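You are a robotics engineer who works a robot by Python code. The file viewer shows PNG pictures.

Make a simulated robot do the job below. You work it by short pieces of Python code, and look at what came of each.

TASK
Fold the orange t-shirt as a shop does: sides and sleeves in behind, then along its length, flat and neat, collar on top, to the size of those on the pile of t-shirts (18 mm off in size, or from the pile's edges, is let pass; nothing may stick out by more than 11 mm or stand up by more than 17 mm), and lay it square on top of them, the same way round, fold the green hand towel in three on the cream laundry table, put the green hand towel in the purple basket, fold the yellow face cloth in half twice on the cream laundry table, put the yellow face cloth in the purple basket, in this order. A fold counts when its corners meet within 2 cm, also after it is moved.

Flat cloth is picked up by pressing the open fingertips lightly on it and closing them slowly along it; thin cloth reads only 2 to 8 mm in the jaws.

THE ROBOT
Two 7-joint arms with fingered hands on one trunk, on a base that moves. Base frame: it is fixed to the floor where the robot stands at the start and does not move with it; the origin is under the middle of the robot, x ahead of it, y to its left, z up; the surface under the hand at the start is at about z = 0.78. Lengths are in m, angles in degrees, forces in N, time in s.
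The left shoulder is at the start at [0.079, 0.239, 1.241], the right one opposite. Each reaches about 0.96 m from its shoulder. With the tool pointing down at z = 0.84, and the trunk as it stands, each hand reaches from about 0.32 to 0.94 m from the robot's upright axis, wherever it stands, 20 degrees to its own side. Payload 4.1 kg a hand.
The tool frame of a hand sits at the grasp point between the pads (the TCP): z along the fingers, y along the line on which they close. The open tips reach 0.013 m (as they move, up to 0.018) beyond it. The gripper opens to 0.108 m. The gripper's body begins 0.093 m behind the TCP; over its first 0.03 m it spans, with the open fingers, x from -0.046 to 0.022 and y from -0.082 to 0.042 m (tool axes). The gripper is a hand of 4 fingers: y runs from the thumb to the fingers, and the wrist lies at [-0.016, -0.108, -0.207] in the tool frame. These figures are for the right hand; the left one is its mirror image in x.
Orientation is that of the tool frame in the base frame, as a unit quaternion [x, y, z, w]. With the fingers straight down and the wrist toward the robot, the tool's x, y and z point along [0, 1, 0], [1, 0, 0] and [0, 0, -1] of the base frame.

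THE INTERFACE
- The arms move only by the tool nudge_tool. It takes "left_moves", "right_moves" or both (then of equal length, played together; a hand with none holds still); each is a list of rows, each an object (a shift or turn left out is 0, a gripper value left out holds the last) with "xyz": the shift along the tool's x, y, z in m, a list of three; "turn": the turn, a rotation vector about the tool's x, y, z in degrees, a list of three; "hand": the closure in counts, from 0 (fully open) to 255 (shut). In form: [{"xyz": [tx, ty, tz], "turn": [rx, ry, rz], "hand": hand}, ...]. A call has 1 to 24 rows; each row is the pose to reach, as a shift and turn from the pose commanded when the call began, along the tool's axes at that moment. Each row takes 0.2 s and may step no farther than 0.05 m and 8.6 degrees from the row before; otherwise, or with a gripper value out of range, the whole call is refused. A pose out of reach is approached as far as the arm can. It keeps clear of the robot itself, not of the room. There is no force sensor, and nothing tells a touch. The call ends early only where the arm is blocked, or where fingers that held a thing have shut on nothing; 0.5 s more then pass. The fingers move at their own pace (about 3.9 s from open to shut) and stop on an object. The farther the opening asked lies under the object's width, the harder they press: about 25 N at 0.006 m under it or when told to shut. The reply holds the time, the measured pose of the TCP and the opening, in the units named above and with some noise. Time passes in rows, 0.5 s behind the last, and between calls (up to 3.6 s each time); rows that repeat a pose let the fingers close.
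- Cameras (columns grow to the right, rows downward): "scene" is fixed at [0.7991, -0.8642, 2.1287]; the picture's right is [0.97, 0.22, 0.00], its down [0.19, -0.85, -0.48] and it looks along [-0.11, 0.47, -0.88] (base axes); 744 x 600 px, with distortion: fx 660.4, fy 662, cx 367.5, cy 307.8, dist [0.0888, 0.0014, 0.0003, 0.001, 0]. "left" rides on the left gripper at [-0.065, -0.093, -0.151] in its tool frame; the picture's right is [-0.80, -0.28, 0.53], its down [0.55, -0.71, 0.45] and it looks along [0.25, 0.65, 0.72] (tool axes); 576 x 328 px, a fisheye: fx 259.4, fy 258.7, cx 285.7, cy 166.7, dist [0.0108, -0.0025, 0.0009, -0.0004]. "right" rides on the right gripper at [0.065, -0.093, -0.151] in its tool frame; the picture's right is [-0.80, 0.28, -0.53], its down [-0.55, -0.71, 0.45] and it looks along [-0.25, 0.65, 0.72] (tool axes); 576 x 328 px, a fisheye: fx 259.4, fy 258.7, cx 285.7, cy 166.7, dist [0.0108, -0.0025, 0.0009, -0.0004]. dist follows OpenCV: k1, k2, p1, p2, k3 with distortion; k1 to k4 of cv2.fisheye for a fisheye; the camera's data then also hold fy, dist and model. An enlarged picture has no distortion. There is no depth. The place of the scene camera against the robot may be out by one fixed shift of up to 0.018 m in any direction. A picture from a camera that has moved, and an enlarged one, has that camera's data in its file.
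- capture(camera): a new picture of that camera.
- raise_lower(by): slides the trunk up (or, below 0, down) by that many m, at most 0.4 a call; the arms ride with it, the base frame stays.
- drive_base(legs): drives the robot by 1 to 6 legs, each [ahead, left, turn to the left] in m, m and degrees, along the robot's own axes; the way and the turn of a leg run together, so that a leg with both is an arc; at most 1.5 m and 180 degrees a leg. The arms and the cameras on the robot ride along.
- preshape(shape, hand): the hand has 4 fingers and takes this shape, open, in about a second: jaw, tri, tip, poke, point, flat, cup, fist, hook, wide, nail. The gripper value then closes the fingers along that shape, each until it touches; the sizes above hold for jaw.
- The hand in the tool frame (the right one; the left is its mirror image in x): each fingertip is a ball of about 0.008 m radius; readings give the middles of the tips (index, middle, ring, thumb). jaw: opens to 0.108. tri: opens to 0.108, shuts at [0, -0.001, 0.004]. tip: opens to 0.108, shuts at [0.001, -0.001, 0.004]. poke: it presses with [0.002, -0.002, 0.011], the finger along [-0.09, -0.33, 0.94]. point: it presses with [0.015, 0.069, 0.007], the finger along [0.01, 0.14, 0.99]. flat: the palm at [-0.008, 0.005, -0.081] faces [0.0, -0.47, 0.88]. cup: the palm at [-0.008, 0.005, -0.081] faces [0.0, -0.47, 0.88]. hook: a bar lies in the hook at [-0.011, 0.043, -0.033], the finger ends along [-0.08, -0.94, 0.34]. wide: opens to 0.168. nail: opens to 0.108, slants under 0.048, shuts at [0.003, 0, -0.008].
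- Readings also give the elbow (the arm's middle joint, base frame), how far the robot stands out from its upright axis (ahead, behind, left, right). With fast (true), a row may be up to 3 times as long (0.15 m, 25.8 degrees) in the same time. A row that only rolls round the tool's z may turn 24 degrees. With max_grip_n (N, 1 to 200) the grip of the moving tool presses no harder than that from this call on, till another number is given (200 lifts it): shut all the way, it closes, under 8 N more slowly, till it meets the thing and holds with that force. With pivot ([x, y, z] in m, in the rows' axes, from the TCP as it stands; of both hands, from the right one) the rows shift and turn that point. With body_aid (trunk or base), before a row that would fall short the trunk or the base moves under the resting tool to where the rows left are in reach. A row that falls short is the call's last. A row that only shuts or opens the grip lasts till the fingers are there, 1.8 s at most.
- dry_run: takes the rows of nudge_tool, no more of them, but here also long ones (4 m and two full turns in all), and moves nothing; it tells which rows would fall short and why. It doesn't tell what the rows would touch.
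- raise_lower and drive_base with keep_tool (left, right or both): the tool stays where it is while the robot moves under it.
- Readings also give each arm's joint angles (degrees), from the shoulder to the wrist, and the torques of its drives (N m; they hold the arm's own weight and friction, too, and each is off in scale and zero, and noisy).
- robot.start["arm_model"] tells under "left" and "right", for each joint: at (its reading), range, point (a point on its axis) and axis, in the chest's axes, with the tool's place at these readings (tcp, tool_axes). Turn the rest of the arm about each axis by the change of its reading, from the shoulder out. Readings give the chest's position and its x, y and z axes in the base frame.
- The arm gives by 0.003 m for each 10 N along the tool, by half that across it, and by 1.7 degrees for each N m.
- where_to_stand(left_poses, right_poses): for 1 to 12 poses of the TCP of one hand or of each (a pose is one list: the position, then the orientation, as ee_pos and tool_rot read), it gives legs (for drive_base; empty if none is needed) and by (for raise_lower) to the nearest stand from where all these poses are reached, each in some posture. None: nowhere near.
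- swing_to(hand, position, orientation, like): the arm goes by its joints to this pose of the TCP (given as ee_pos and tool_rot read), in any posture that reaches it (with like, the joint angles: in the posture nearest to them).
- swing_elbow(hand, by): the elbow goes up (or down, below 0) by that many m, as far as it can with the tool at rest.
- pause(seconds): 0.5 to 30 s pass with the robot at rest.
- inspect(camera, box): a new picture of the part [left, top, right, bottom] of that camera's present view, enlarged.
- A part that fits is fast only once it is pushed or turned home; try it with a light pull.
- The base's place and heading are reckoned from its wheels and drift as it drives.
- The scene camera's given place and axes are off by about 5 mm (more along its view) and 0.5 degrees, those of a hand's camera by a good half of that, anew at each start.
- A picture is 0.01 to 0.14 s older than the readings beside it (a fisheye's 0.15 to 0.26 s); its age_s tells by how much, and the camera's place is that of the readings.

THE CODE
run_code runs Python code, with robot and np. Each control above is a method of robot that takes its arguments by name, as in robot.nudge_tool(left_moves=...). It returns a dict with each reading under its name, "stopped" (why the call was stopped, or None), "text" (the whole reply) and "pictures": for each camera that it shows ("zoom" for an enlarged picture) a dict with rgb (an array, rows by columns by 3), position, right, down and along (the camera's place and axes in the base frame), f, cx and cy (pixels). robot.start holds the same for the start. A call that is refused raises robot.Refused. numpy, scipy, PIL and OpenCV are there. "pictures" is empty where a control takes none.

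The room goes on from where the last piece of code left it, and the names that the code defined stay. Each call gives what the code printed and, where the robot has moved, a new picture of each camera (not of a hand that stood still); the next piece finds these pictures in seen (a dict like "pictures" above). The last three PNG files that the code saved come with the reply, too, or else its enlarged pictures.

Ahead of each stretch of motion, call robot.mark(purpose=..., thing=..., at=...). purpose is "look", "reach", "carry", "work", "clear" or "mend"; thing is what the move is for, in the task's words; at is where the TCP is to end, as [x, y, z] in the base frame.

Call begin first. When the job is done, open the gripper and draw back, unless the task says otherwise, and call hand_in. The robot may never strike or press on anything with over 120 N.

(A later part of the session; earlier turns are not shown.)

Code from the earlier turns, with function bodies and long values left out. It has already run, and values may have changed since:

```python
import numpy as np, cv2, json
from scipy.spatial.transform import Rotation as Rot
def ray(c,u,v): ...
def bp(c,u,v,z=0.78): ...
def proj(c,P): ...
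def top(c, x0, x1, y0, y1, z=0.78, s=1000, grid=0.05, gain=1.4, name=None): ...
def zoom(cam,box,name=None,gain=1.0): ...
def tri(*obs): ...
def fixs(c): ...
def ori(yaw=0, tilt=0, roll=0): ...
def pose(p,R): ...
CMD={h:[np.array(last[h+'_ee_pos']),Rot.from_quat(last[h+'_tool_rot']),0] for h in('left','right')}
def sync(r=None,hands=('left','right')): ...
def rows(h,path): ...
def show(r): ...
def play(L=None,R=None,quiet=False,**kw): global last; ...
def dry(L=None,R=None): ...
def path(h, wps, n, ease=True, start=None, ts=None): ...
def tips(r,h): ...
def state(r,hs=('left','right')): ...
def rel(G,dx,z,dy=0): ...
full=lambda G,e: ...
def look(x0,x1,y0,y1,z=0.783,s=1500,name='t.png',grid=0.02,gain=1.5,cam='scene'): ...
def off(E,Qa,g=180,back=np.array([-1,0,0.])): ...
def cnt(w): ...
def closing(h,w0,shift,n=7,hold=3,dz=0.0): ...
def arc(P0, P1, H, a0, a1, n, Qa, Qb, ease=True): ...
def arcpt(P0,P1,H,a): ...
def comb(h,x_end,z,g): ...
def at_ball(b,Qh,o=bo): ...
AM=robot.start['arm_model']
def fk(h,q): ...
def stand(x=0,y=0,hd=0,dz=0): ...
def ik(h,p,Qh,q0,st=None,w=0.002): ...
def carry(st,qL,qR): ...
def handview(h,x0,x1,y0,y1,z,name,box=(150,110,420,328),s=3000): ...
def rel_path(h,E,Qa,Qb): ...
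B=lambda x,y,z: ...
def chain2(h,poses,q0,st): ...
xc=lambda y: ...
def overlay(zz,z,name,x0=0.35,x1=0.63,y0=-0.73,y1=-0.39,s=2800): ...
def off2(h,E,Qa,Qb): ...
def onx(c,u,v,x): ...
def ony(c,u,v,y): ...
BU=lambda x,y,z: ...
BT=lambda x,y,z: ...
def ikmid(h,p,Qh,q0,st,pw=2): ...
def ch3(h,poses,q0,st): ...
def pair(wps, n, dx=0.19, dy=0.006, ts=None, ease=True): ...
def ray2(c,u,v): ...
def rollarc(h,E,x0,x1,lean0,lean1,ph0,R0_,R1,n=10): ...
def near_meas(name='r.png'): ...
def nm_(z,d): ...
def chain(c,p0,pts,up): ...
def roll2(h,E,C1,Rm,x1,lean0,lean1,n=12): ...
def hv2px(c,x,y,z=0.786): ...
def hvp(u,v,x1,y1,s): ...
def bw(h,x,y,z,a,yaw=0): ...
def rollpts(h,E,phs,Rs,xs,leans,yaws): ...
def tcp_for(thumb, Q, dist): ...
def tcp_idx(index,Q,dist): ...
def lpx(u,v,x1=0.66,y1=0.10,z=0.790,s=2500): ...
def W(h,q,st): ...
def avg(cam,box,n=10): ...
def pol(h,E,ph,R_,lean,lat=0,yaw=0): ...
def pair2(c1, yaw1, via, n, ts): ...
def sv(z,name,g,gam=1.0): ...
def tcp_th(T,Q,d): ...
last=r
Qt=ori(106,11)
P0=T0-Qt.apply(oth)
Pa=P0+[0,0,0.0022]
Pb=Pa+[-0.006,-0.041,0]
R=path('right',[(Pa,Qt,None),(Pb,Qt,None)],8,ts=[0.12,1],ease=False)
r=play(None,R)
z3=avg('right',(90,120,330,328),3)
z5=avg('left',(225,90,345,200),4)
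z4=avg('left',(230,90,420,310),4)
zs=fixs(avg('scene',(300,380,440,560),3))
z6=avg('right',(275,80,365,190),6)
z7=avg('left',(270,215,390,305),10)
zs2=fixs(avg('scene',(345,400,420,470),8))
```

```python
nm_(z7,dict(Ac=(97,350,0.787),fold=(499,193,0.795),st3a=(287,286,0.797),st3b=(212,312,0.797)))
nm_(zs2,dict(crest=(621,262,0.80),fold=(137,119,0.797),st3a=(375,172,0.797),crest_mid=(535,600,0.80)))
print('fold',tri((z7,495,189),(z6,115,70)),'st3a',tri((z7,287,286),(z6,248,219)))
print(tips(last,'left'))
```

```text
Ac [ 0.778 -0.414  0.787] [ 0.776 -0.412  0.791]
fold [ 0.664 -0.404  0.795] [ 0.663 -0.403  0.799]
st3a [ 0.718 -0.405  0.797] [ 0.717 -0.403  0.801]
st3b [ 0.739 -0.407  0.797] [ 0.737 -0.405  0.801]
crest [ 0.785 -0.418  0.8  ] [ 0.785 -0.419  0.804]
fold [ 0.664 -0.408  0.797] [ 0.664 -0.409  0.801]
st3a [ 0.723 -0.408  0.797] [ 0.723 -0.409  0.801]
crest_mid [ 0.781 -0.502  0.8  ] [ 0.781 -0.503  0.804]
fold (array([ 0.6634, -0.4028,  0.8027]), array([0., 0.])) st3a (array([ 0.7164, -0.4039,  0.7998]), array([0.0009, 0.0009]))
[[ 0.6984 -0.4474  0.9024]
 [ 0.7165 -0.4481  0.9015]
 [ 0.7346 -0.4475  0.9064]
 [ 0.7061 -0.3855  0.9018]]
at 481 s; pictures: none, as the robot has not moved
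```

```python
print(last['right_fingertips'])
def thumb_loc(c):
    f=(255-c)/255;return np.array([0.001-0.008*f,-0.009-0.052*f,0.003-0.001*f])
Tp=np.array([0.7752,-0.6372,0.7930])
print(thumb_loc(22),CMD['right'][0]+CMD['right'][1].apply(thumb_loc(22)))
Tp[:2]=(CMD['right'][0]+CMD['right'][1].apply(thumb_loc(22)))[:2]
def pose_th(c,yaw,tilt,dz=0):
    Q=ori(yaw,tilt);return (Tp+[0,0,dz]-Q.apply(thumb_loc(c)),Q,c)
R=[pose_th(c,106,t) for c,t in ((34,10.5),(46,10),(58,9.5),(60,8),(60,6),(60,4.2),(60,4.2))]
R2=[pose_th(c,y,t) for c,y,t in zip(np.linspace(50,0,6),np.linspace(105.4,102.5,6),np.linspace(4.15,3.85,6))]
d=robot.dry_run(right_moves=rows('right',R+R2));print(d['text'][:100])
if 'every row' in d['text']:
    r=play(None,R,quiet=True);state(r,('right',));print(tips(r,'right'))
    r=play(None,R2);state(r,('right',));print(tips(r,'right'))
    z3=avg('right',(90,120,330,328),3);sv(z3,'r.png',2.6,0.7)
    z4=avg('left',(230,90,420,310),4);sv(z4,'l.png',3.0,0.7)
```

```text
[[0.0087, 0.0565, 0.0042], [-0.0088, 0.057, 0.0035], [-0.027, 0.0573, -0.0003], [-0.0069, -0.0591, 0.0017]]
[-0.0063 -0.0565  0.0021] [ 0.7738 -0.6355  0.7939]
every row is in reach
right fingertips at the last pose, as now bent (base frame): [[0.733, -0.524, 
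  right z 0.8016 dz 2.8 w 0.0602 tipz [0.7927 0.7926 0.7962 0.7882] loc [ 0.0399  0.0041  0.0388  0.0041  0.0354  0.0001 -0.0337  0.0027] tq [26.48, 12.08, 6.53, 2.29, -0.45, -0.18]
[[ 0.7371 -0.5524  0.8007]
 [ 0.7543 -0.5486  0.8006]
 [ 0.7715 -0.5474  0.8042]
 [ 0.7676 -0.6201  0.7962]]
left [0.7049, -0.4172, 0.9058] err mm [ 0.1  0.3 -0.2] rot [0. 0. 0.] w 0.0454 elbow [0.633, -0.012, 1.261]
right [0.7545, -0.5782, 0.8] err mm [ 0.7 -0.4  0.9] rot [0.2 0.1 0.3] w 0.1043 elbow [0.454, -0.672, 1.062]
t 484.5 out [0.76, 0.29, 0.34, 0.5] chest [0.1378, -0.2189, 1.2396]
  right z 0.8 dz 0.9 w 0.1043 tipz [0.795  0.7937 0.7981 0.7869] loc [ 0.0668  0.0017  0.0693  0.0032  0.067  -0.0014 -0.0676  0.0003] tq [28.46, 12.01, 8.19, 4.46, 0.29, -0.19]
[[ 0.7313 -0.515   0.803 ]
 [ 0.7485 -0.5084  0.8017]
 [ 0.766  -0.5072  0.8061]
 [ 0.7773 -0.6422  0.7949]]
at 485 s; pictures: scene, right, r.png, l.png
```

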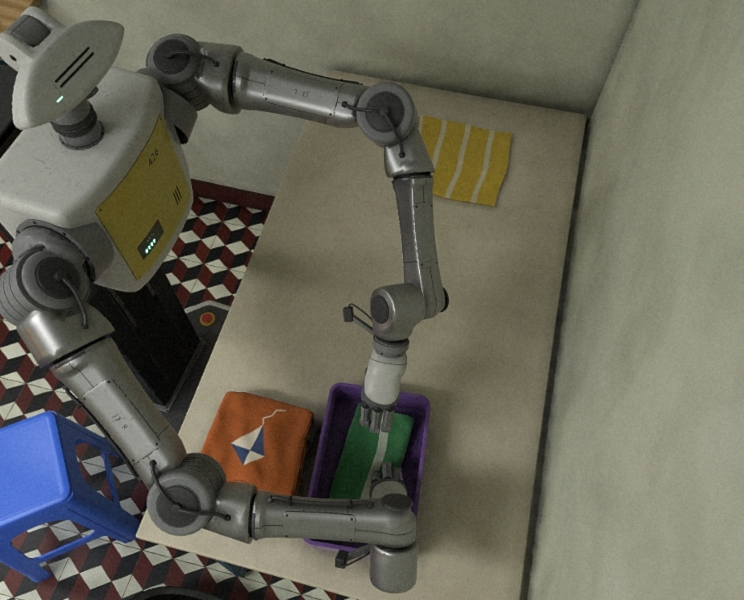

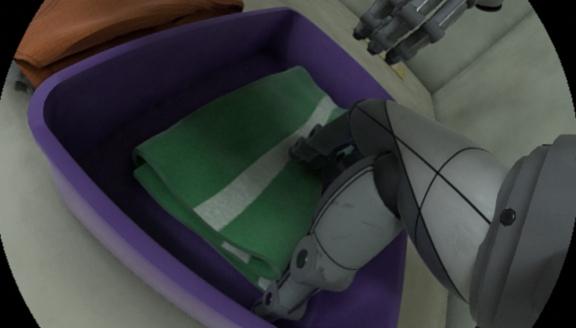

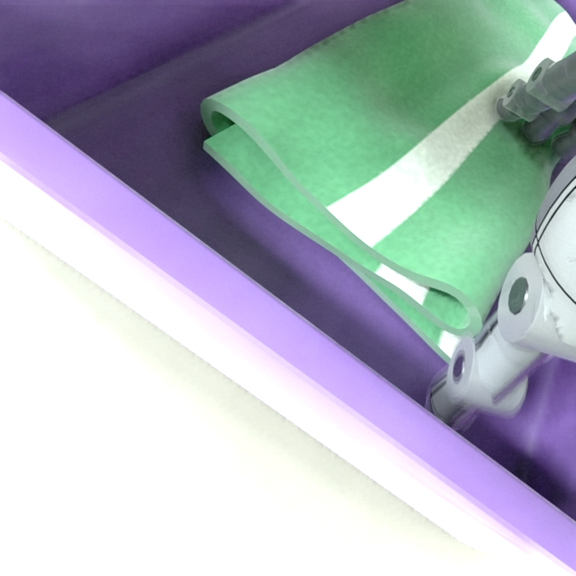

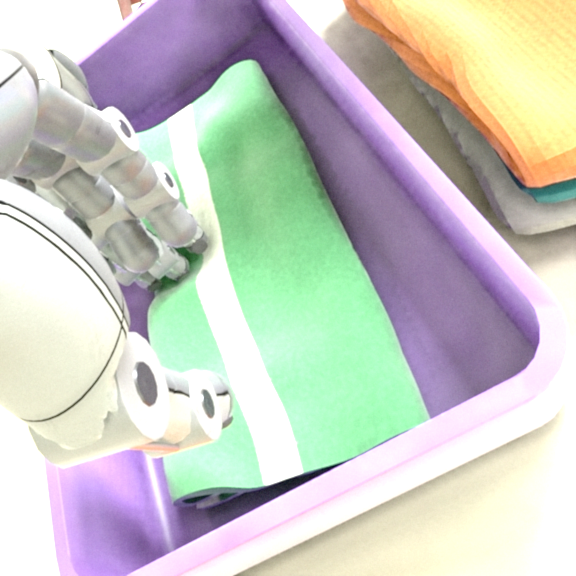

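```python
p0=CMD['right'][0].copy();Q=CMD['right'][1]
robot.mark(purpose='clear',thing='green hand towel',at=[0.745,-0.572,0.93])
R=[(p0+[0,0,0.004],Q,None),(p0+[0,0,0.010],Q,None),(p0+[0,0.002,0.02],Q,None)]
R+=path('right',[(np.array([0.752,-0.574,0.88]),Q,None),(np.array([0.745,-0.572,0.93]),Q,None)],5,start=[R[-1][0],Q,0])
r=play(R=R);state(r,('right',))
z=look(0.58,0.86,-0.72,-0.32,z=0.795,s=2200,name='a.png',gain=1.8)
handview('right',0.6,0.84,-0.70,-0.36,0.795,'b.png',box=(60,60,500,328),s=2500)
handview('left',0.6,0.84,-0.70,-0.36,0.795,'c.png',box=(200,0,576,328),s=2500)
```

```text
left [0.705, -0.4172, 0.9057] err mm [ 0.2  0.3 -0.3] rot [0. 0. 0.] w 0.0454 elbow [0.633, -0.012, 1.262]
right [0.7447, -0.5713, 0.9301] err mm [-0.3  0.7  0.1] rot [0.2 0.1 0. ] w 0.105 elbow [0.44, -0.713, 1.098]
t 487.1 out [0.76, 0.29, 0.34, 0.54] chest [0.1379, -0.2191, 1.2397]
  right z 0.9301 dz 0.1 w 0.105 tipz [0.9221 0.9217 0.9263 0.9163] loc [ 0.0614  0.0043  0.0617  0.0048  0.0621  0.0002 -0.0614  0.0015] tq [29.65, 12.14, 10.39, 3.71, 0.41, -0.07]
at 487 s; pictures: scene, right, a.png, b.png, c.png
```

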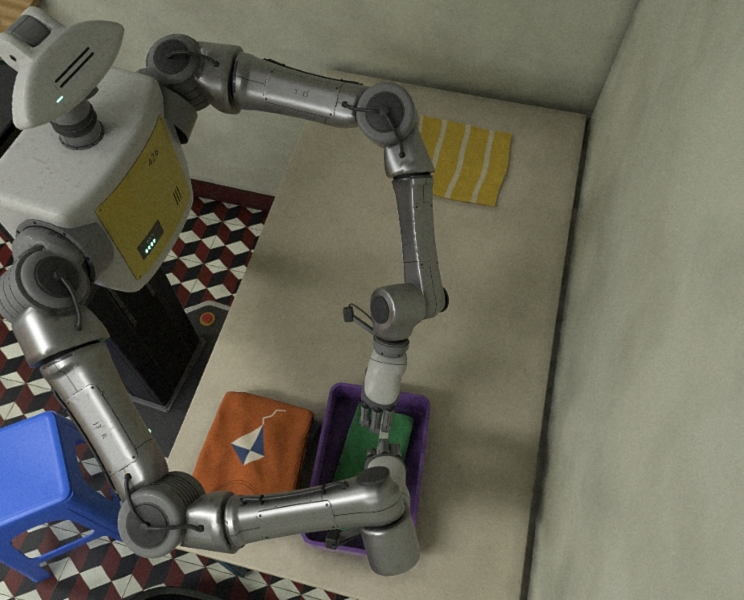

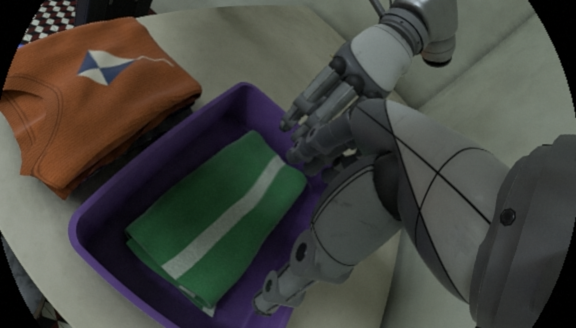

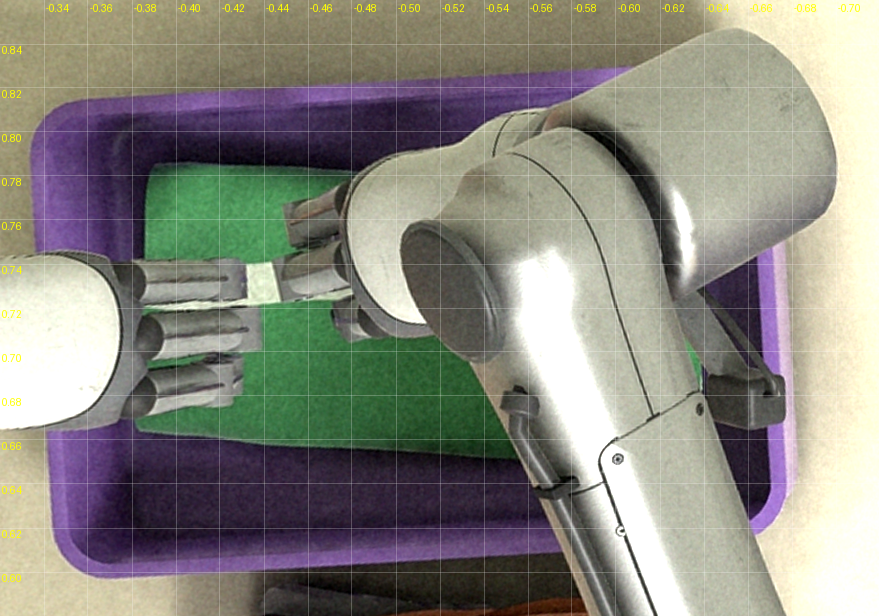

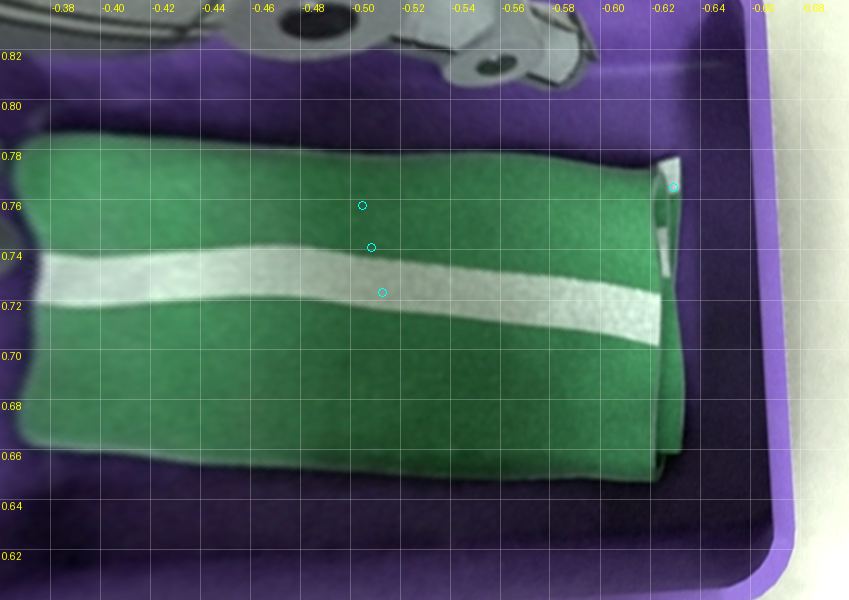

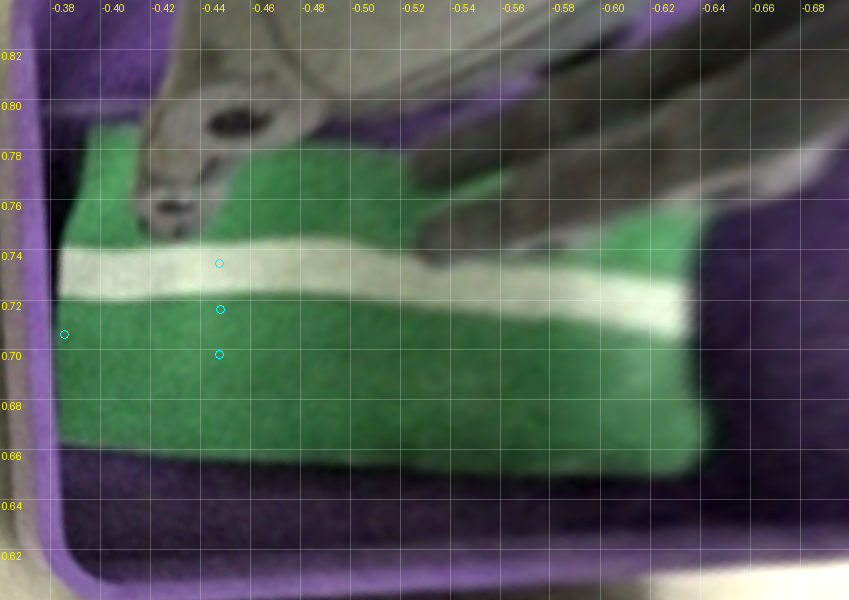

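```python
za=avg('right',(110,205,240,325),8);sv(za,'a.png',2.5,0.8)
zb=avg('right',(225,115,325,205),8);sv(zb,'b.png',2.5,0.8)
zc=robot.capture(camera='left')['pictures']['left'];sv(zc,'c.png',1.6,0.8)
print(za['rgb'].shape,zb['rgb'].shape)
```

```text
(576, 576, 3) (576, 576, 3)
at 487 s; pictures: a.png, b.png, c.png
```

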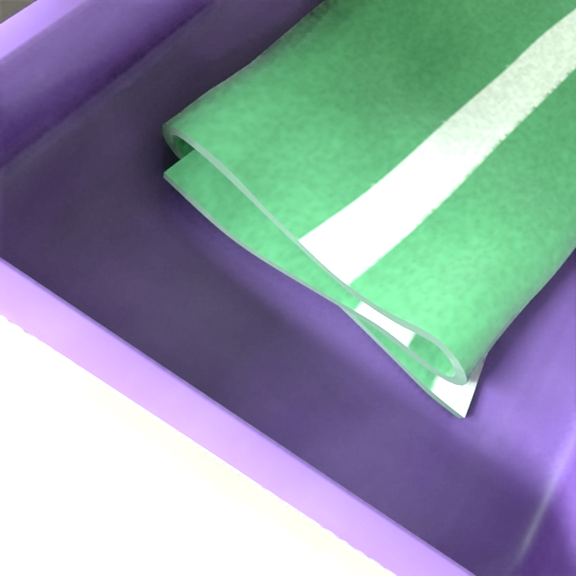

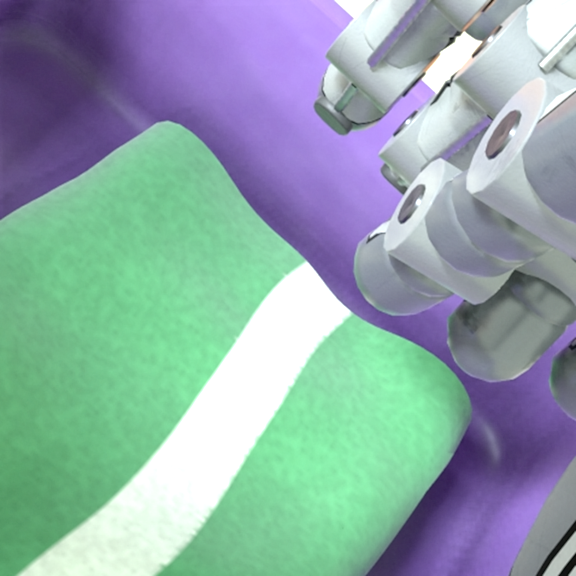

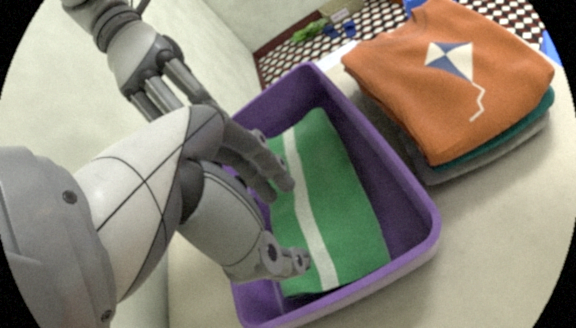

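```python
nm_(za,{'A':(465,415,0.785),'crest':(464,377,0.792),'B':(165,175,0.788),'fold':(166,131,0.792)})
nm_(zb,{'foldfar':(165,123,0.794),'crestfar':(470,400,0.796)})
zc=avg('left',(265,235,405,315),8);sv(zc,'c.png',2.2,0.8)
zs=fixs(avg('scene',(335,385,435,455),8));sv(zs,'a.png',2.2,0.8)
```

```text
A [ 0.78  -0.629  0.785] [ 0.779 -0.63   0.789]
crest [ 0.771 -0.623  0.792] [ 0.77  -0.624  0.796]
B [ 0.659 -0.631  0.788] [ 0.66  -0.631  0.792]
fold [ 0.649 -0.623  0.792] [ 0.65  -0.624  0.796]
foldfar [ 0.664 -0.372  0.794] [ 0.664 -0.376  0.798]
crestfar [ 0.783 -0.371  0.796] [ 0.782 -0.375  0.8  ]
at 487 s; pictures: c.png, a.png
```

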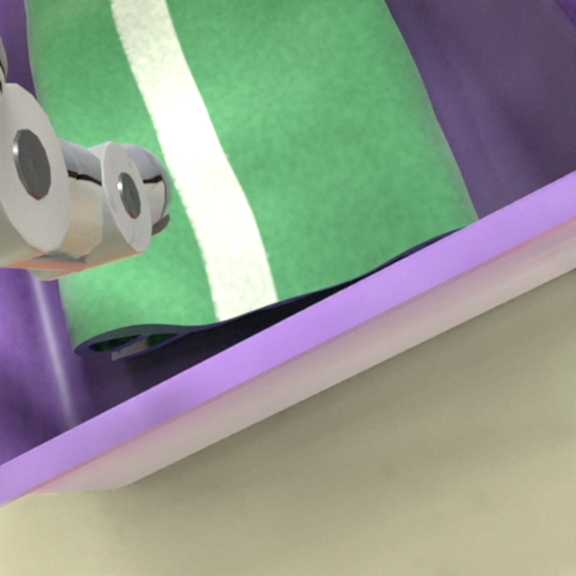

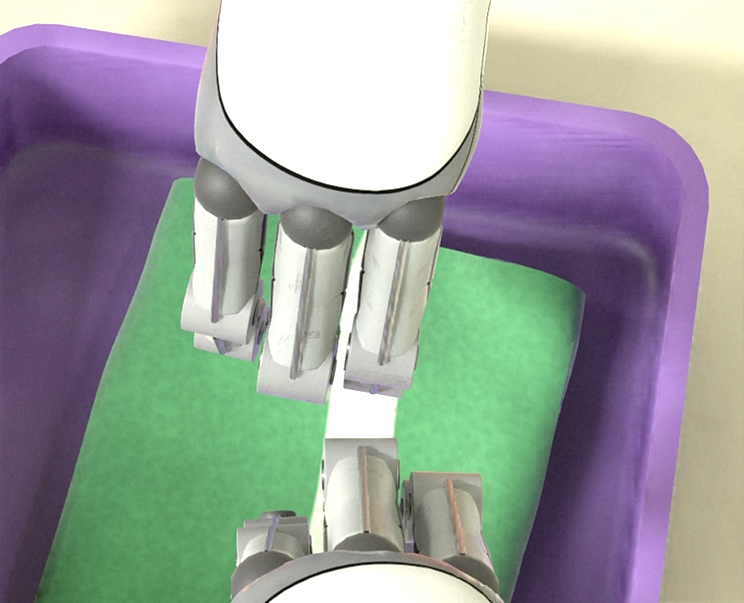

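```python
print(tri((zc,77,349),(zs,585,293),(zb,470,400)))
print(tri((zc,77,349),(zs,585,293)))
print(tri((zs,175,180),(zb,165,123)))
nm_(zc,{'A?':(113,360,0.786),'crest':(77,349,0.797)})
zd=avg('left',(275,272,325,308),12);sv(zd,'c.png',3.5,0.7)
```

```text
(array([ 0.7816, -0.3909,  0.8087]), array([0.002 , 0.0059, 0.0048]))
(array([ 0.7855, -0.3921,  0.7992]), array([0.0003, 0.0003]))
(array([ 0.6661, -0.3883,  0.8088]), array([0.0001, 0.0001]))
A? [ 0.781 -0.389  0.786] [ 0.779 -0.388  0.79 ]
crest [ 0.787 -0.393  0.797] [ 0.784 -0.392  0.801]
at 487 s; pictures: c.png
```

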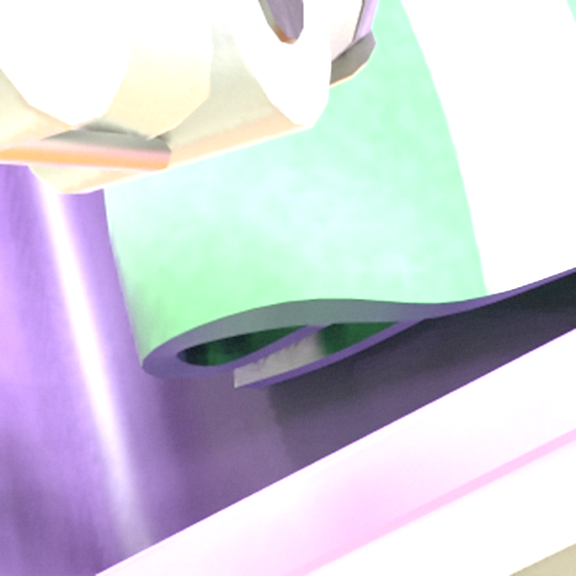

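```python
print(np.array(AM['right']['range']).T);print(np.array(AM['left']['range']).T)
print([k for k in last.keys()])
qL=np.array(last['left_joint angles']) if 'left_joint angles' in last else None
print({k:v for k,v in last.items() if 'joint' in k and 'torq' not in k})
print({k:v for k,v in robot.start.items() if ('joint' in k and 'torq' not in k) or 'ee_pos' in k or 'elbow' in k or 'tool_rot' in k})
z=look(0.55,0.97,0.12,0.62,z=0.783,s=1600,name='a.png',gain=1.6)
```

```text
[[ -66.  -23. -147.    2. -164. -115. -172.]
 [ 170.  147.  147.  144.  164.  115.  172.]]
[[ -66.  -23. -147.    2. -164. -115. -172.]
 [ 170.  147.  147.  144.  164.  115.  172.]]
['stopped', 'text', 'clock', 'left_ee_pos', 'left_tool_rot', 'left_grip_width', 'left_shape', 'left_fingertips', 'left_joint angles', 'left_joint torques', 'left_elbow', 'right_ee_pos', 'right_tool_rot', 'right_grip_width', 'right_shape', 'right_fingertips', 'right_joint angles', 'right_joint torques', 'right_elbow', "right joints allow a turn about the tool's z of", 'trunk travel left (down, up)', 'robot x, y, heading', 'stands out', 'chest position', 'chest axes', 'pictures']
{'left_joint angles': [90.4, 25.4, -108.9, 76.2, -45.6, 21.4, 136.6], 'right_joint angles': [48.2, 45.5, -27.1, 77.6, 100.3, -98.7, -75.6], "right joints allow a turn about the tool's z of": [160.0, -110.0]}
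{'left_ee_pos': [0.5866, 0.3331, 1.013], 'left_tool_rot': [0.707, 0.707, -0.001, -0.001], 'left_joint angles': [25.4, 53.4, -16.2, 129.2, 41.3, -94.1, 46.2], 'left_elbow': [0.242, 0.528, 1.047], 'right_ee_pos': [0.5567, -0.0785, 1.06], 'right_tool_rot': [0.707, 0.707, 0.0, 0.0], 'right_joint angles': [75.7, 49.2, -56.9, 117.6, -124.1, 94.5, -102.2], 'right_elbow': [0.423, -0.427, 1.244]}
at 487 s; pictures: a.png
```

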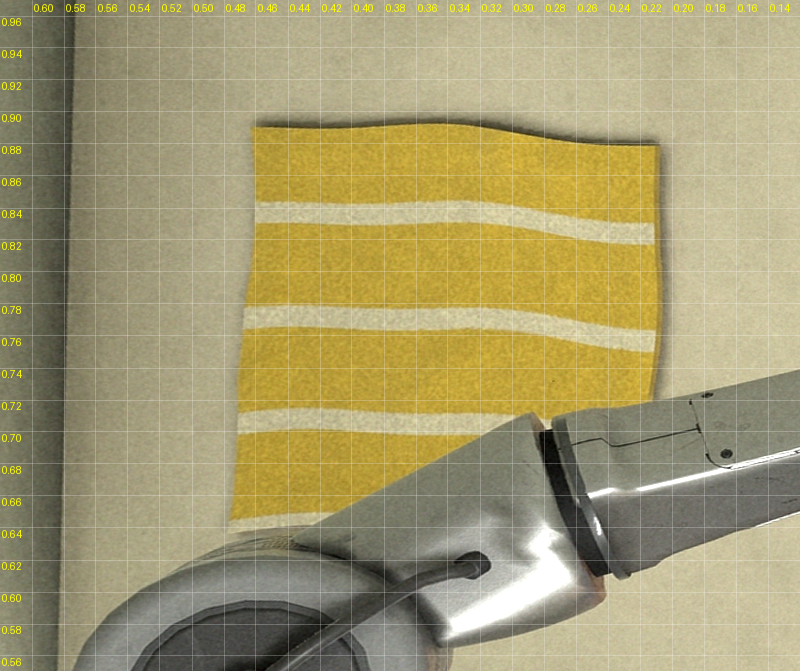

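```python
qn=[40,35,-25,80,45,-80,30];qr=last['right_joint angles']
for S in [(0.14,-0.05,10,-0.08),(0.15,0.0,8,-0.05),(0.14,0.06,5,0),(0.15,-0.04,15,-0.1)]:
    st=stand(*S);print(S)
    ch3('left',[([0.764,0.435,0.793],ori(-3,1.8)),([0.66,0.42,0.93],ori(-3,1.8)),([0.48,0.42,0.80],ori(-3,20))],qn,st)
    ch3('right',[([0.754,0.25,0.793],ori(-3,1.8)),([0.66,0.24,0.93],ori(-3,1.8)),([0.48,0.24,0.80],ori(-3,20)),([0.55,0.3,0.8],ori(87,2)),([0.55,0.17,0.8],ori(87,2)),([0.72,-0.43,0.95],ori(90,2)),([0.72,-0.57,0.81],ori(90,15))],qn,st)
```

```text
(0.14, -0.05, 10, -0.08)
   l [0.76 0.44 0.79] [ 39.  62. -51.  97.  49. -47.  35.] e0.0 [0.32 0.53 1.04]
   l [0.66 0.42 0.93] [ 36.  85. -44. 125.  56. -53.  46.] e0.0 [0.23 0.58 1.15]
   l [0.48 0.42 0.8 ] [-31.  80. -18. 126. -31. -19.  96.] e0.0 [0.02 0.55 1.1 ]
   r [0.75 0.25 0.79] [ 76.  -0. -87.  69.  37. -84. 106.] e0.0 [ 0.59 -0.09  1.05]
   r [0.66 0.24 0.93] [104.   8. -95.  98.  65. -87. 128.] e0.0 [ 0.61 -0.09  1.24]
   r [0.48 0.24 0.8 ] [  95.  -18. -108.  102.   54. -110.  159.] e0.0 [0.52 0.02 1.12]
   r [0.55 0.3  0.8 ] [ 70.   8. -84.  97.  46. -50.  35.] e0.0 [ 0.61 -0.15  1.03]
   r [0.55 0.17 0.8 ] [ 60.  25. -81. 118.  41. -56.  33.] e0.0 [ 0.61 -0.28  1.  ]
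   r [ 0.72 -0.43  0.95] [ 22.  86. -13. 101. 123. -79. -63.] e0.0 [ 0.4  -0.63  1.15]
   r [ 0.72 -0.57  0.81] [ 20.  70. -10.  59. 121. -98. -97.] e0.0 [ 0.42 -0.6   1.05]
(0.15, 0.0, 8, -0.05)
   l [0.76 0.44 0.79] [ 33.  61. -51. 102.  39. -49.  44.] e0.0 [0.33 0.57 1.04]
   l [0.66 0.42 0.93] [ 33.  83. -47. 131.  45. -55.  57.] e0.0 [0.26 0.62 1.16]
   l [0.48 0.42 0.8 ] [-28.  79. -30. 128. -43. -28. 104.] e0.0 [0.06 0.6  1.11]
   r [0.75 0.25 0.79] [ 68.   3. -85.  77.  29. -86. 105.] e0.0 [ 0.6  -0.1   1.04]
   r [0.66 0.24 0.93] [100.  11. -97. 106.  59. -89. 132.] e0.0 [ 0.63 -0.08  1.25]
   r [0.48 0.24 0.8 ] [  90.  -17. -114.  108.   50. -113.  163.] e0.0 [0.54 0.05 1.13]
   r [0.55 0.3  0.8 ] [ 63.  11. -85. 102.  41. -52.  33.] e0.0 [ 0.6  -0.16  1.02]
   r [0.55 0.17 0.8 ] [ 53.  28. -81. 121.  38. -56.  28.] e0.0 [ 0.59 -0.29  0.99]
   r [ 0.72 -0.43  0.95] [ 21.  85. -16.  95. 123. -81. -71.] e0.0 [ 0.4  -0.59  1.17]
   r [ 0.72 -0.57  0.81] [  32.   64.  -11.   36.  109. -107. -110.] e0.0 [ 0.48 -0.52  1.07]
(0.14, 0.06, 5, 0)
   l [0.76 0.44 0.79] [ 28.  54. -49. 100.  28. -50.  49.] e0.0 [0.34 0.6  1.04]
   l [0.66 0.42 0.93] [ 31.  77. -53. 132.  32. -59.  66.] e0.0 [0.29 0.67 1.17]
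   l [0.48 0.42 0.8 ] [-21.  70. -43. 126. -46. -38. 100.] e0.0 [0.08 0.65 1.1 ]
   r [0.75 0.25 0.79] [ 56.   4. -78.  75.  16. -84.  96.] e0.0 [ 0.55 -0.09  1.02]
   r [0.66 0.24 0.93] [ 88.  14. -96. 110.  47. -92. 128.] e0.0 [ 0.63 -0.09  1.22]
   r [0.48 0.24 0.8 ] [  82.  -14. -123.  110.   41. -113.  165.] e0.0 [0.54 0.06 1.13]
   r [0.55 0.3  0.8 ] [ 53.  14. -83. 103.  39. -51.  22.] e0.0 [ 0.55 -0.16  1.02]
   r [0.55 0.17 0.8 ] [ 43.  31. -77. 120.  39. -54.  14.] e0.0 [ 0.52 -0.29  1.  ]
   r [ 0.72 -0.43  0.95] [ 31.  78. -26.  81. 120. -85. -82.] e0.0 [ 0.4  -0.52  1.19]
   r [ 0.72 -0.57  0.81] [  41.   57.   -6.   21.   90. -103. -123.] e4.0 [ 0.48 -0.44  1.12]
(0.15, -0.04, 15, -0.1)
   l [0.76 0.44 0.79] [ 45.  58. -55.  98.  49. -50.  35.] e0.0 [0.32 0.54 1.02]
   l [0.66 0.42 0.93] [ 49.  80. -52. 125.  58. -56.  47.] e0.0 [0.24 0.59 1.13]
   l [0.48 0.42 0.8 ] [-16.  88. -33. 129. -32. -23. 102.] e0.0 [0.04 0.57 1.11]
   r [0.75 0.25 0.79] [ 78.  10. -88.  82.  41. -88. 113.] e0.0 [ 0.64 -0.1   1.05]
   r [0.66 0.24 0.93] [107.  16. -97. 106.  68. -87. 133.] e0.0 [ 0.63 -0.08  1.25]
   r [0.48 0.24 0.8 ] [ 106.  -15. -109.  110.   66. -105.  169.] e0.0 [0.52 0.07 1.17]
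   r [0.55 0.3  0.8 ] [ 69.  15. -83. 105.  43. -54.  41.] e0.0 [ 0.64 -0.15  1.01]
   r [0.55 0.17 0.8 ] [ 60.  32. -81. 126.  38. -58.  39.] e0.0 [ 0.64 -0.28  0.99]
   r [ 0.72 -0.43  0.95] [ -3.  88.  13. 103. 125. -82. -63.] e0.0 [ 0.4  -0.62  1.13]
   r [ 0.72 -0.57  0.81] [  5.  75.   3.  62. 124. -99. -97.] e0.0 [ 0.43 -0.6   1.04]
at 487 s; pictures: none, as the robot has not moved
```

```python
for S in [(0.15,-0.05,25,-0.08),(0.15,-0.02,20,-0.08),(0.14,-0.05,35,-0.08)]:
    st=stand(*S);print(S)
    ch3('left',[([0.667,0.347,0.793],ori(87,1.8)),([0.62,0.24,0.93],ori(87,1.8)),([0.56,0.06,0.80],ori(87,15))],qn,st)
    ch3('right',[([0.85,0.336,0.793],ori(87,1.8)),([0.80,0.23,0.93],ori(87,1.8)),([0.74,0.05,0.80],ori(87,15)),([0.65,0.12,0.8],ori(0,2)),([0.42,0.12,0.8],ori(0,15)),([0.72,-0.43,0.95],ori(90,2)),([0.72,-0.57,0.81],ori(90,15))],qn,st)
print('A')
for S in [(0.16,-0.10,12,-0.1),(0.16,-0.12,20,-0.1)]:
    st=stand(*S);print(S)
    ch3('left',[([0.764,0.435,0.793],ori(-3,1.8)),([0.72,0.36,0.93],ori(-3,1.8)),([0.70,0.2,0.93],ori(-3,1.8)),([0.56,0.2,0.80],ori(-3,15))],qn,st)
    ch3('right',[([0.754,0.25,0.793],ori(-3,1.8)),([0.71,0.18,0.93],ori(-3,1.8)),([0.69,0.02,0.93],ori(-3,1.8)),([0.55,0.02,0.80],ori(-3,15)),([0.62,0.11,0.8],ori(87,2)),([0.62,-0.12,0.8],ori(87,15)),([0.72,-0.43,0.95],ori(90,2)),([0.72,-0.57,0.81],ori(90,15))],qn,st)
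```

```text
(0.15, -0.05, 25, -0.08)
   l [0.67 0.35 0.79] [  32.   -7.  -19.   84.  -36. -111.   77.] e0.0 [0.35 0.22 0.85]
   l [0.62 0.24 0.93] [  27.  -21.  -23.  103.  -59. -113.   61.] e5.0 [0.33 0.12 0.85]
   l [0.56 0.06 0.8 ] [   3.  -21.  -57.   91.  -67. -113.   91.] e4.8 [0.21 0.06 0.81]
   r [0.85 0.34 0.79] [ 71.  11. -56.  43.  80. -51. -27.] e0.0 [ 0.64 -0.04  1.05]
   r [0.8  0.23 0.93] [ 71.  40. -62.  93.  78. -56.   3.] e0.0 [ 0.71 -0.21  1.11]
   r [0.74 0.05 0.8 ] [ 32.  58. -47. 118.  68. -39.  -8.] e0.0 [ 0.61 -0.42  0.99]
   r [0.65 0.12 0.8 ] [  17.   -4.  -39.  112.  -30. -109.   55.] e0.0 [ 0.41 -0.13  0.8 ]
   r [0.42 0.12 0.8 ] [-21. -14. -70. 113. -76. -94.  61.] e0.0 [ 0.16 -0.17  0.81]
   r [ 0.72 -0.43  0.95] [-27.  75.  42. 107. 118. -89. -60.] e0.0 [ 0.4  -0.61  1.09]
   r [ 0.72 -0.57  0.81] [-17.  71.  25.  64. 122. -99. -98.] e0.0 [ 0.43 -0.59  1.05]
(0.15, -0.02, 20, -0.08)
   l [0.67 0.35 0.79] [  29.  -10.  -14.   88.  -42. -112.   74.] e0.0 [0.35 0.21 0.84]
   l [0.62 0.24 0.93] [  24.  -21.  -24.  107.  -63. -113.   61.] e5.6 [0.33 0.13 0.84]
   l [0.56 0.06 0.8 ] [   1.  -21.  -57.   92.  -69. -113.   93.] e5.6 [0.21 0.08 0.81]
   r [0.85 0.34 0.79] [ 72.   7. -57.  41.  82. -52. -31.] e0.0 [ 0.63 -0.03  1.05]
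   r [0.8  0.23 0.93] [ 72.  37. -62.  92.  80. -57.  -1.] e0.0 [ 0.69 -0.21  1.11]
   r [0.74 0.05 0.8 ] [ 34.  55. -47. 116.  73. -42. -14.] e0.0 [ 0.59 -0.41  0.98]
   r [0.65 0.12 0.8 ] [  17.   -3.  -42.  113.  -28. -108.   55.] e0.0 [ 0.41 -0.13  0.8 ]
   r [0.42 0.12 0.8 ] [-23. -11. -72. 116. -75. -92.  59.] e0.0 [ 0.14 -0.16  0.81]
   r [ 0.72 -0.43  0.95] [-19.  81.  31. 102. 121. -87. -65.] e0.0 [ 0.4  -0.59  1.12]
   r [ 0.72 -0.57  0.81] [  -2.   74.   11.   55.  122. -102. -103.] e0.0 [ 0.45 -0.56  1.05]
(0.14, -0.05, 35, -0.08)
   l [0.67 0.35 0.79] [ 81.  21. -96.  90.  57. -96. 143.] e0.0 [0.38 0.42 1.11]
   l [0.62 0.24 0.93] [ 113.   19. -106.  109.   88.  -88.  160.] e0.0 [0.41 0.35 1.32]
   l [0.56 0.06 0.8 ] [  95.  -13. -102.   91.   83. -113.  170.] e3.0 [0.46 0.19 1.13]
   r [0.85 0.34 0.79] [ 61.  28. -53.  62.  73. -52. -16.] e0.0 [ 0.68 -0.07  1.02]
   r [0.8  0.23 0.93] [ 64.  54. -58. 101.  78. -55.   6.] e0.0 [ 0.73 -0.22  1.11]
   r [0.74 0.05 0.8 ] [ 24.  73. -47. 122.  65. -26.  -1.] e0.0 [ 0.64 -0.42  1.05]
   r [0.65 0.12 0.8 ] [  52.   44.  -80.  131.   25. -113.  126.] e0.0 [ 0.69 -0.2   1.  ]
   r [0.42 0.12 0.8 ] [  83.   15. -109.  139.   57. -113.  170.] e6.7 [0.64 0.05 1.11]
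   r [ 0.72 -0.43  0.95] [  78.  133. -104.  103.  150.  -65.  -92.] e0.0 [ 0.43 -0.54  1.3 ]
   r [ 0.72 -0.57  0.81] [ 144.  145. -145.   56.  126.  -98. -109.] e1.8 [ 0.45 -0.55  1.1 ]
A
(0.16, -0.1, 12, -0.1)
   l [0.76 0.44 0.79] [ 40.  65. -49.  96.  56. -46.  27.] e0.0 [0.31 0.5  1.03]
   l [0.72 0.36 0.93] [ 51.  78. -53. 119.  59. -56.  45.] e0.0 [0.29 0.52 1.13]
   l [0.7  0.2  0.93] [ 64.  68. -68. 133.  45. -69.  71.] e0.0 [0.37 0.49 1.13]
   l [0.56 0.2  0.8 ] [  49.   75. -101.  142.  -19.  -63.  104.] e0.0 [0.29 0.52 1.09]
   r [0.75 0.25 0.79] [ 81.  -5. -88.  64.  43. -84. 108.] e0.0 [ 0.6  -0.1   1.05]
   r [0.71 0.18 0.93] [104.  14. -95.  98.  65. -86. 125.] e0.0 [ 0.64 -0.16  1.23]
   r [0.69 0.02 0.93] [ 99.  36. -97. 129.  58. -91. 133.] e0.0 [ 0.67 -0.3   1.24]
   r [0.55 0.02 0.8 ] [  92.    8. -115.  135.   46. -113.  168.] e0.0 [ 0.65 -0.15  1.13]
   r [0.62 0.11 0.8 ] [ 61.  30. -77. 117.  49. -54.  27.] e0.0 [ 0.65 -0.35  1.  ]
   r [ 0.62 -0.12  0.8 ] [ 31.  65. -56. 137.  61. -37.  -3.] e0.0 [ 0.51 -0.6   1.  ]
   r [ 0.72 -0.43  0.95] [ 14.  88.  -4. 111. 123. -75. -54.] e0.0 [ 0.42 -0.68  1.14]
   r [ 0.72 -0.57  0.81] [  4.  73.   1.  78. 125. -90. -87.] e0.0 [ 0.4  -0.67  1.03]
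(0.16, -0.12, 20, -0.1)
   l [0.76 0.44 0.79] [ 48.  54. -52.  86.  60. -49.  18.] e0.0 [0.31 0.46 1.02]
   l [0.72 0.36 0.93] [ 61.  68. -60. 111.  62. -56.  39.] e0.0 [0.28 0.49 1.12]
   l [0.7  0.2  0.93] [ 69.  59. -70. 126.  48. -67.  66.] e0.0 [0.35 0.47 1.12]
   l [0.56 0.2  0.8 ] [ 23.  60. -62. 139.  -1. -62.  67.] e0.0 [0.17 0.47 0.95]
   r [0.75 0.25 0.79] [ 79.   4. -87.  70.  43. -87. 112.] e0.0 [ 0.63 -0.1   1.05]
   r [0.71 0.18 0.93] [103.  21. -96. 102.  66. -88. 129.] e0.0 [ 0.67 -0.15  1.24]
   r [0.69 0.02 0.93] [ 99.  42. -98. 132.  59. -93. 137.] e0.0 [ 0.7  -0.29  1.25]
   r [0.55 0.02 0.8 ] [  90.   14. -115.  136.   49. -113.  170.] e0.9 [ 0.67 -0.13  1.13]
   r [0.62 0.11 0.8 ] [ 58.  37. -74. 120.  45. -56.  31.] e0.0 [ 0.67 -0.35  0.99]
   r [ 0.62 -0.12  0.8 ] [  61.   78. -104.  126.  -33.   -4.   94.] e0.0 [ 0.61 -0.57  1.14]
   r [ 0.72 -0.43  0.95] [ 20. 115. -52. 103. -22.  55.  80.] e0.0 [ 0.44 -0.65  1.28]
   r [ 0.72 -0.57  0.81] [  4.  99. -57.  73.  -5.  72.  45.] e0.0 [ 0.46 -0.67  1.17]
at 487 s; pictures: none, as the robot has not moved
```

```python
S=(0.15,-0.115,20,0.0);st=stand(*S)
ch3('left',[([0.73,0.41,0.93],ori(-3,1.8)),([0.764,0.435,0.793],ori(-3,1.8)),([0.77,0.40,0.93],ori(-3,1.8)),([0.78,0.21,0.93],ori(2,5)),([0.63,0.21,0.80],ori(2,15))],qn,st)
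ch3('right',[([0.73,0.22,0.93],ori(-3,1.8)),([0.754,0.25,0.793],ori(-3,1.8)),([0.76,0.22,0.93],ori(-3,1.8)),([0.785,0.03,0.93],ori(2,5)),([0.635,0.03,0.80],ori(2,15)),([0.69,0.12,0.8],ori(92,2)),([0.70,0.0,0.93],ori(92,2)),([0.70,-0.15,0.8],ori(92,15)),([0.70,-0.13,0.8],ori(92,2)),([0.71,-0.25,1.0],ori(92,2)),([0.715,-0.43,0.98],ori(92,2)),([0.72,-0.57,0.81],ori(92,15))],[70,10,-80,80,40,-85,100],st)
st0=stand(0.129,-0.2176,-6.3)
def tostand(p,yaw,S1,S0_):
    v=Rot.from_euler('z',S0_[2]-S1[2],degrees=True).apply(np.array(p)-[S1[0],S1[1],0])+[S0_[0],S0_[1],0];return v,yaw+S0_[2]-S1[2]
pL,yL=tostand([0.72,0.40,0.96],-3,S,(0.129,-0.2176,-6.3));print(pL,yL)
q1,e,el=ikmid('left',pL,ori(yL,1.8),qn,st0);print(np.round(q1),e,el)
for ps in ([0.70,-0.40,1.0],[0.70,-0.33,1.0]):
    q0,e,el=ik('left',ps,ori(-87.5,1.8),last['left_joint angles'],st0);print(np.round(q0),e)
    for u in np.linspace(0,1,7):
        print(np.round(np.array(W('left',q0+(q1-q0)*u,st0)),2).tolist())
```

```text
l [0.73 0.41 0.93] [ 50.  60. -55.  98.  57. -50.  28.] e0.0 [0.28 0.48 1.15]
   l [0.76 0.44 0.79] [ 42.  43. -48.  74.  54. -44.  10.] e0.0 [0.31 0.42 1.05]
   l [0.77 0.4  0.93] [ 54.  54. -56.  91.  58. -51.  26.] e0.0 [0.32 0.47 1.14]
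   l [0.78 0.21 0.93] [ 57.  43. -65. 104.  33. -64.  60.] e0.0 [0.37 0.42 1.11]
   l [0.63 0.21 0.8 ] [ 16.  39. -52. 116.  -4. -55.  54.] e0.0 [0.17 0.38 0.95]
   r [0.73 0.22 0.93] [ 86.  12. -92.  85.  51. -89. 120.] e0.0 [ 0.65 -0.12  1.21]
   r [0.75 0.25 0.79] [ 65.  -4. -81.  53.  26. -80. 104.] e0.0 [ 0.57 -0.09  1.06]
   r [0.76 0.22 0.93] [ 84.  12. -89.  80.  48. -88. 115.] e0.0 [ 0.65 -0.13  1.2 ]
   r [0.78 0.03 0.93] [ 65.  38. -79. 112.  29. -94. 106.] e0.0 [ 0.68 -0.33  1.14]
   r [0.64 0.03 0.8 ] [  7.   1. -51. 104. -43. -88.  66.] e0.0 [ 0.35 -0.28  0.86]
   r [0.69 0.12 0.8 ] [ 50.  31. -68.  98.  56. -48.   1.] e0.0 [ 0.63 -0.33  1.04]
   r [0.7  0.   0.93] [ 53.  54. -62. 121.  70. -52.   3.] e0.0 [ 0.65 -0.45  1.13]
   r [ 0.7  -0.15  0.8 ] [ 16.  59. -37. 115.  87. -43. -42.] e0.0 [ 0.51 -0.57  1.04]
   r [ 0.7  -0.13  0.8 ] [ 29.  60. -53. 118.  70. -46. -20.] e0.0 [ 0.56 -0.54  1.07]
   r [ 0.71 -0.25  1.  ] [ 23.  84. -22. 129. 105. -57. -30.] e0.0 [ 0.52 -0.63  1.21]
   r [ 0.72 -0.43  0.98] [-13.  82.  15. 113. 117. -73. -58.] e0.0 [ 0.42 -0.68  1.19]
   r [ 0.72 -0.57  0.81] [ -5.  66.   7.  70. 118. -90. -98.] e0.0 [ 0.42 -0.64  1.08]
[ 0.8682 -0.0085  0.96  ] -29.3
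[ 52.  63. -56. 103.  58. -52.  32.] 0.00016206370047322518 [0.5065 0.2738 1.1691]
[  99.   32. -107.   82.  -44.   27.  140.] 0.00013695805947948905
[[0.7, -0.4, 1.0], [0.63, -0.31, 1.15], [0.71, -0.28, 1.2], [0.62, 0.01, 1.33]]
[[0.74, -0.43, 1.06], [0.65, -0.3, 1.17], [0.73, -0.25, 1.21], [0.62, 0.06, 1.29]]
[[0.81, -0.4, 1.1], [0.69, -0.27, 1.18], [0.75, -0.2, 1.21], [0.62, 0.11, 1.26]]
[[0.88, -0.32, 1.11], [0.74, -0.23, 1.17], [0.77, -0.14, 1.21], [0.6, 0.15, 1.22]]
[[0.93, -0.21, 1.07], [0.77, -0.16, 1.16], [0.79, -0.07, 1.19], [0.57, 0.2, 1.2]]
[[0.92, -0.1, 1.01], [0.77, -0.09, 1.13], [0.79, -0.0, 1.18], [0.54, 0.24, 1.18]]
[[0.87, -0.01, 0.96], [0.75, -0.02, 1.11], [0.78, 0.06, 1.16], [0.51, 0.27, 1.17]]
[  97.   42. -107.   90.  -46.   27.  137.] 0.00022486970168419894
[[0.7, -0.33, 1.0], [0.63, -0.24, 1.15], [0.71, -0.21, 1.2], [0.61, 0.08, 1.33]]
[[0.74, -0.37, 1.06], [0.65, -0.24, 1.16], [0.73, -0.19, 1.21], [0.61, 0.11, 1.29]]
[[0.81, -0.35, 1.1], [0.69, -0.22, 1.17], [0.75, -0.15, 1.21], [0.6, 0.15, 1.26]]
[[0.88, -0.28, 1.11], [0.73, -0.19, 1.17], [0.76, -0.11, 1.21], [0.58, 0.18, 1.23]]
[[0.92, -0.19, 1.07], [0.76, -0.14, 1.16], [0.78, -0.05, 1.2], [0.56, 0.21, 1.2]]
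[[0.92, -0.09, 1.02], [0.77, -0.08, 1.13], [0.78, 0.01, 1.18], [0.54, 0.24, 1.18]]
[[0.87, -0.01, 0.96], [0.75, -0.02, 1.11], [0.78, 0.06, 1.16], [0.51, 0.27, 1.17]]
at 487 s; pictures: none, as the robot has not moved
```

```python
robot.mark(purpose='clear',thing='green hand towel',at=[0.70,-0.385,1.0])
L=path('left',[(np.array([0.70,-0.385,1.0]),ori(-87.5,1.8),166)],8)
R=path('right',[(np.array([0.72,-0.585,1.0]),ori(55,1.8),166)],8)
r=play(L,R)
zc=avg('left',(290,180,430,300),8);sv(zc,'c.png',2.4,0.75)
```

```text
left [0.6997, -0.3843, 1.0001] err mm [-0.3  0.7  0.1] rot [-0.  -0.4  0. ] w 0.039 elbow [0.624, 0.028, 1.34]
right [0.7197, -0.5848, 1.0006] err mm [-0.3  0.2  0.6] rot [-0.1  0.1  0.2] w 0.0387 elbow [0.349, -0.782, 1.105]
t 489.8 out [0.69, 0.29, 0.38, 0.62] chest [0.1373, -0.2191, 1.2408]
at 490 s; pictures: scene, right, left, c.png
```

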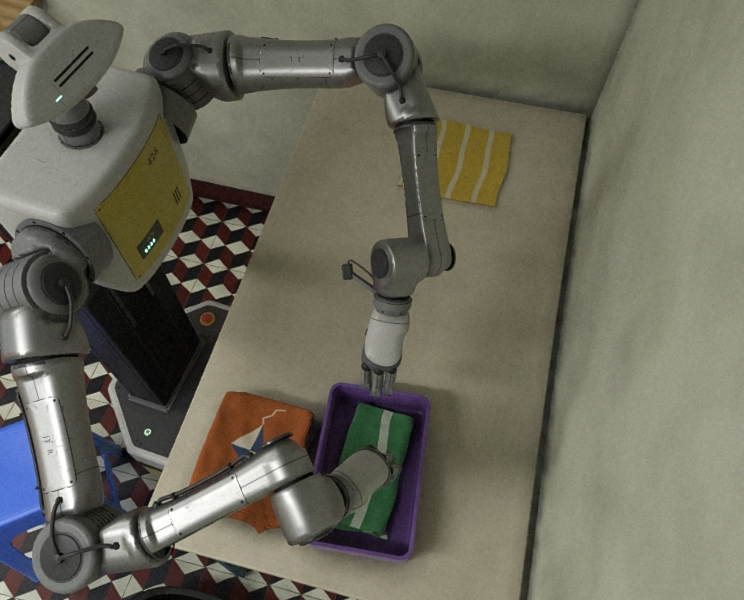

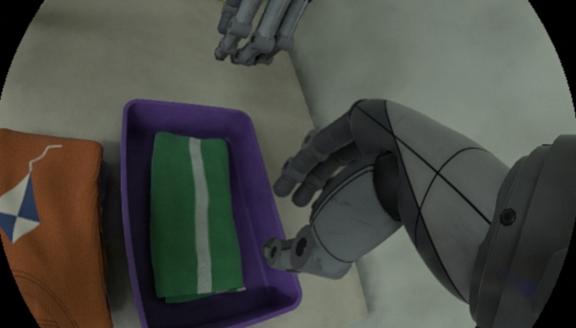

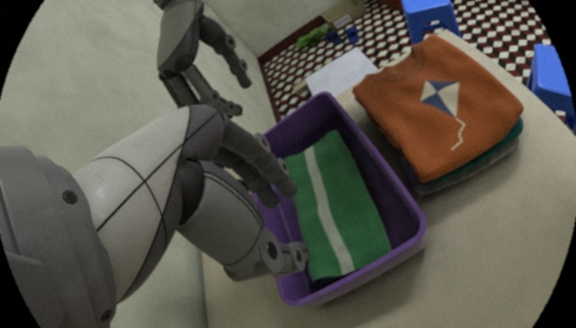

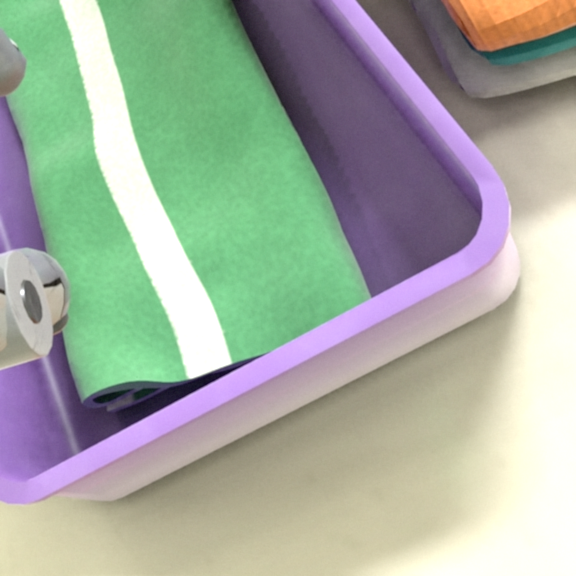

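```python
ze=avg('right',(135,110,245,180),8);sv(ze,'a.png',3,0.75)
zs=fixs(avg('scene',(340,385,425,445),8));sv(zs,'b.png',2.6,0.75)
print(ze['rgb'].shape,zs['rgb'].shape)
```

```text
(576, 576, 3) (603, 744, 3)
at 490 s; pictures: a.png, b.png
```

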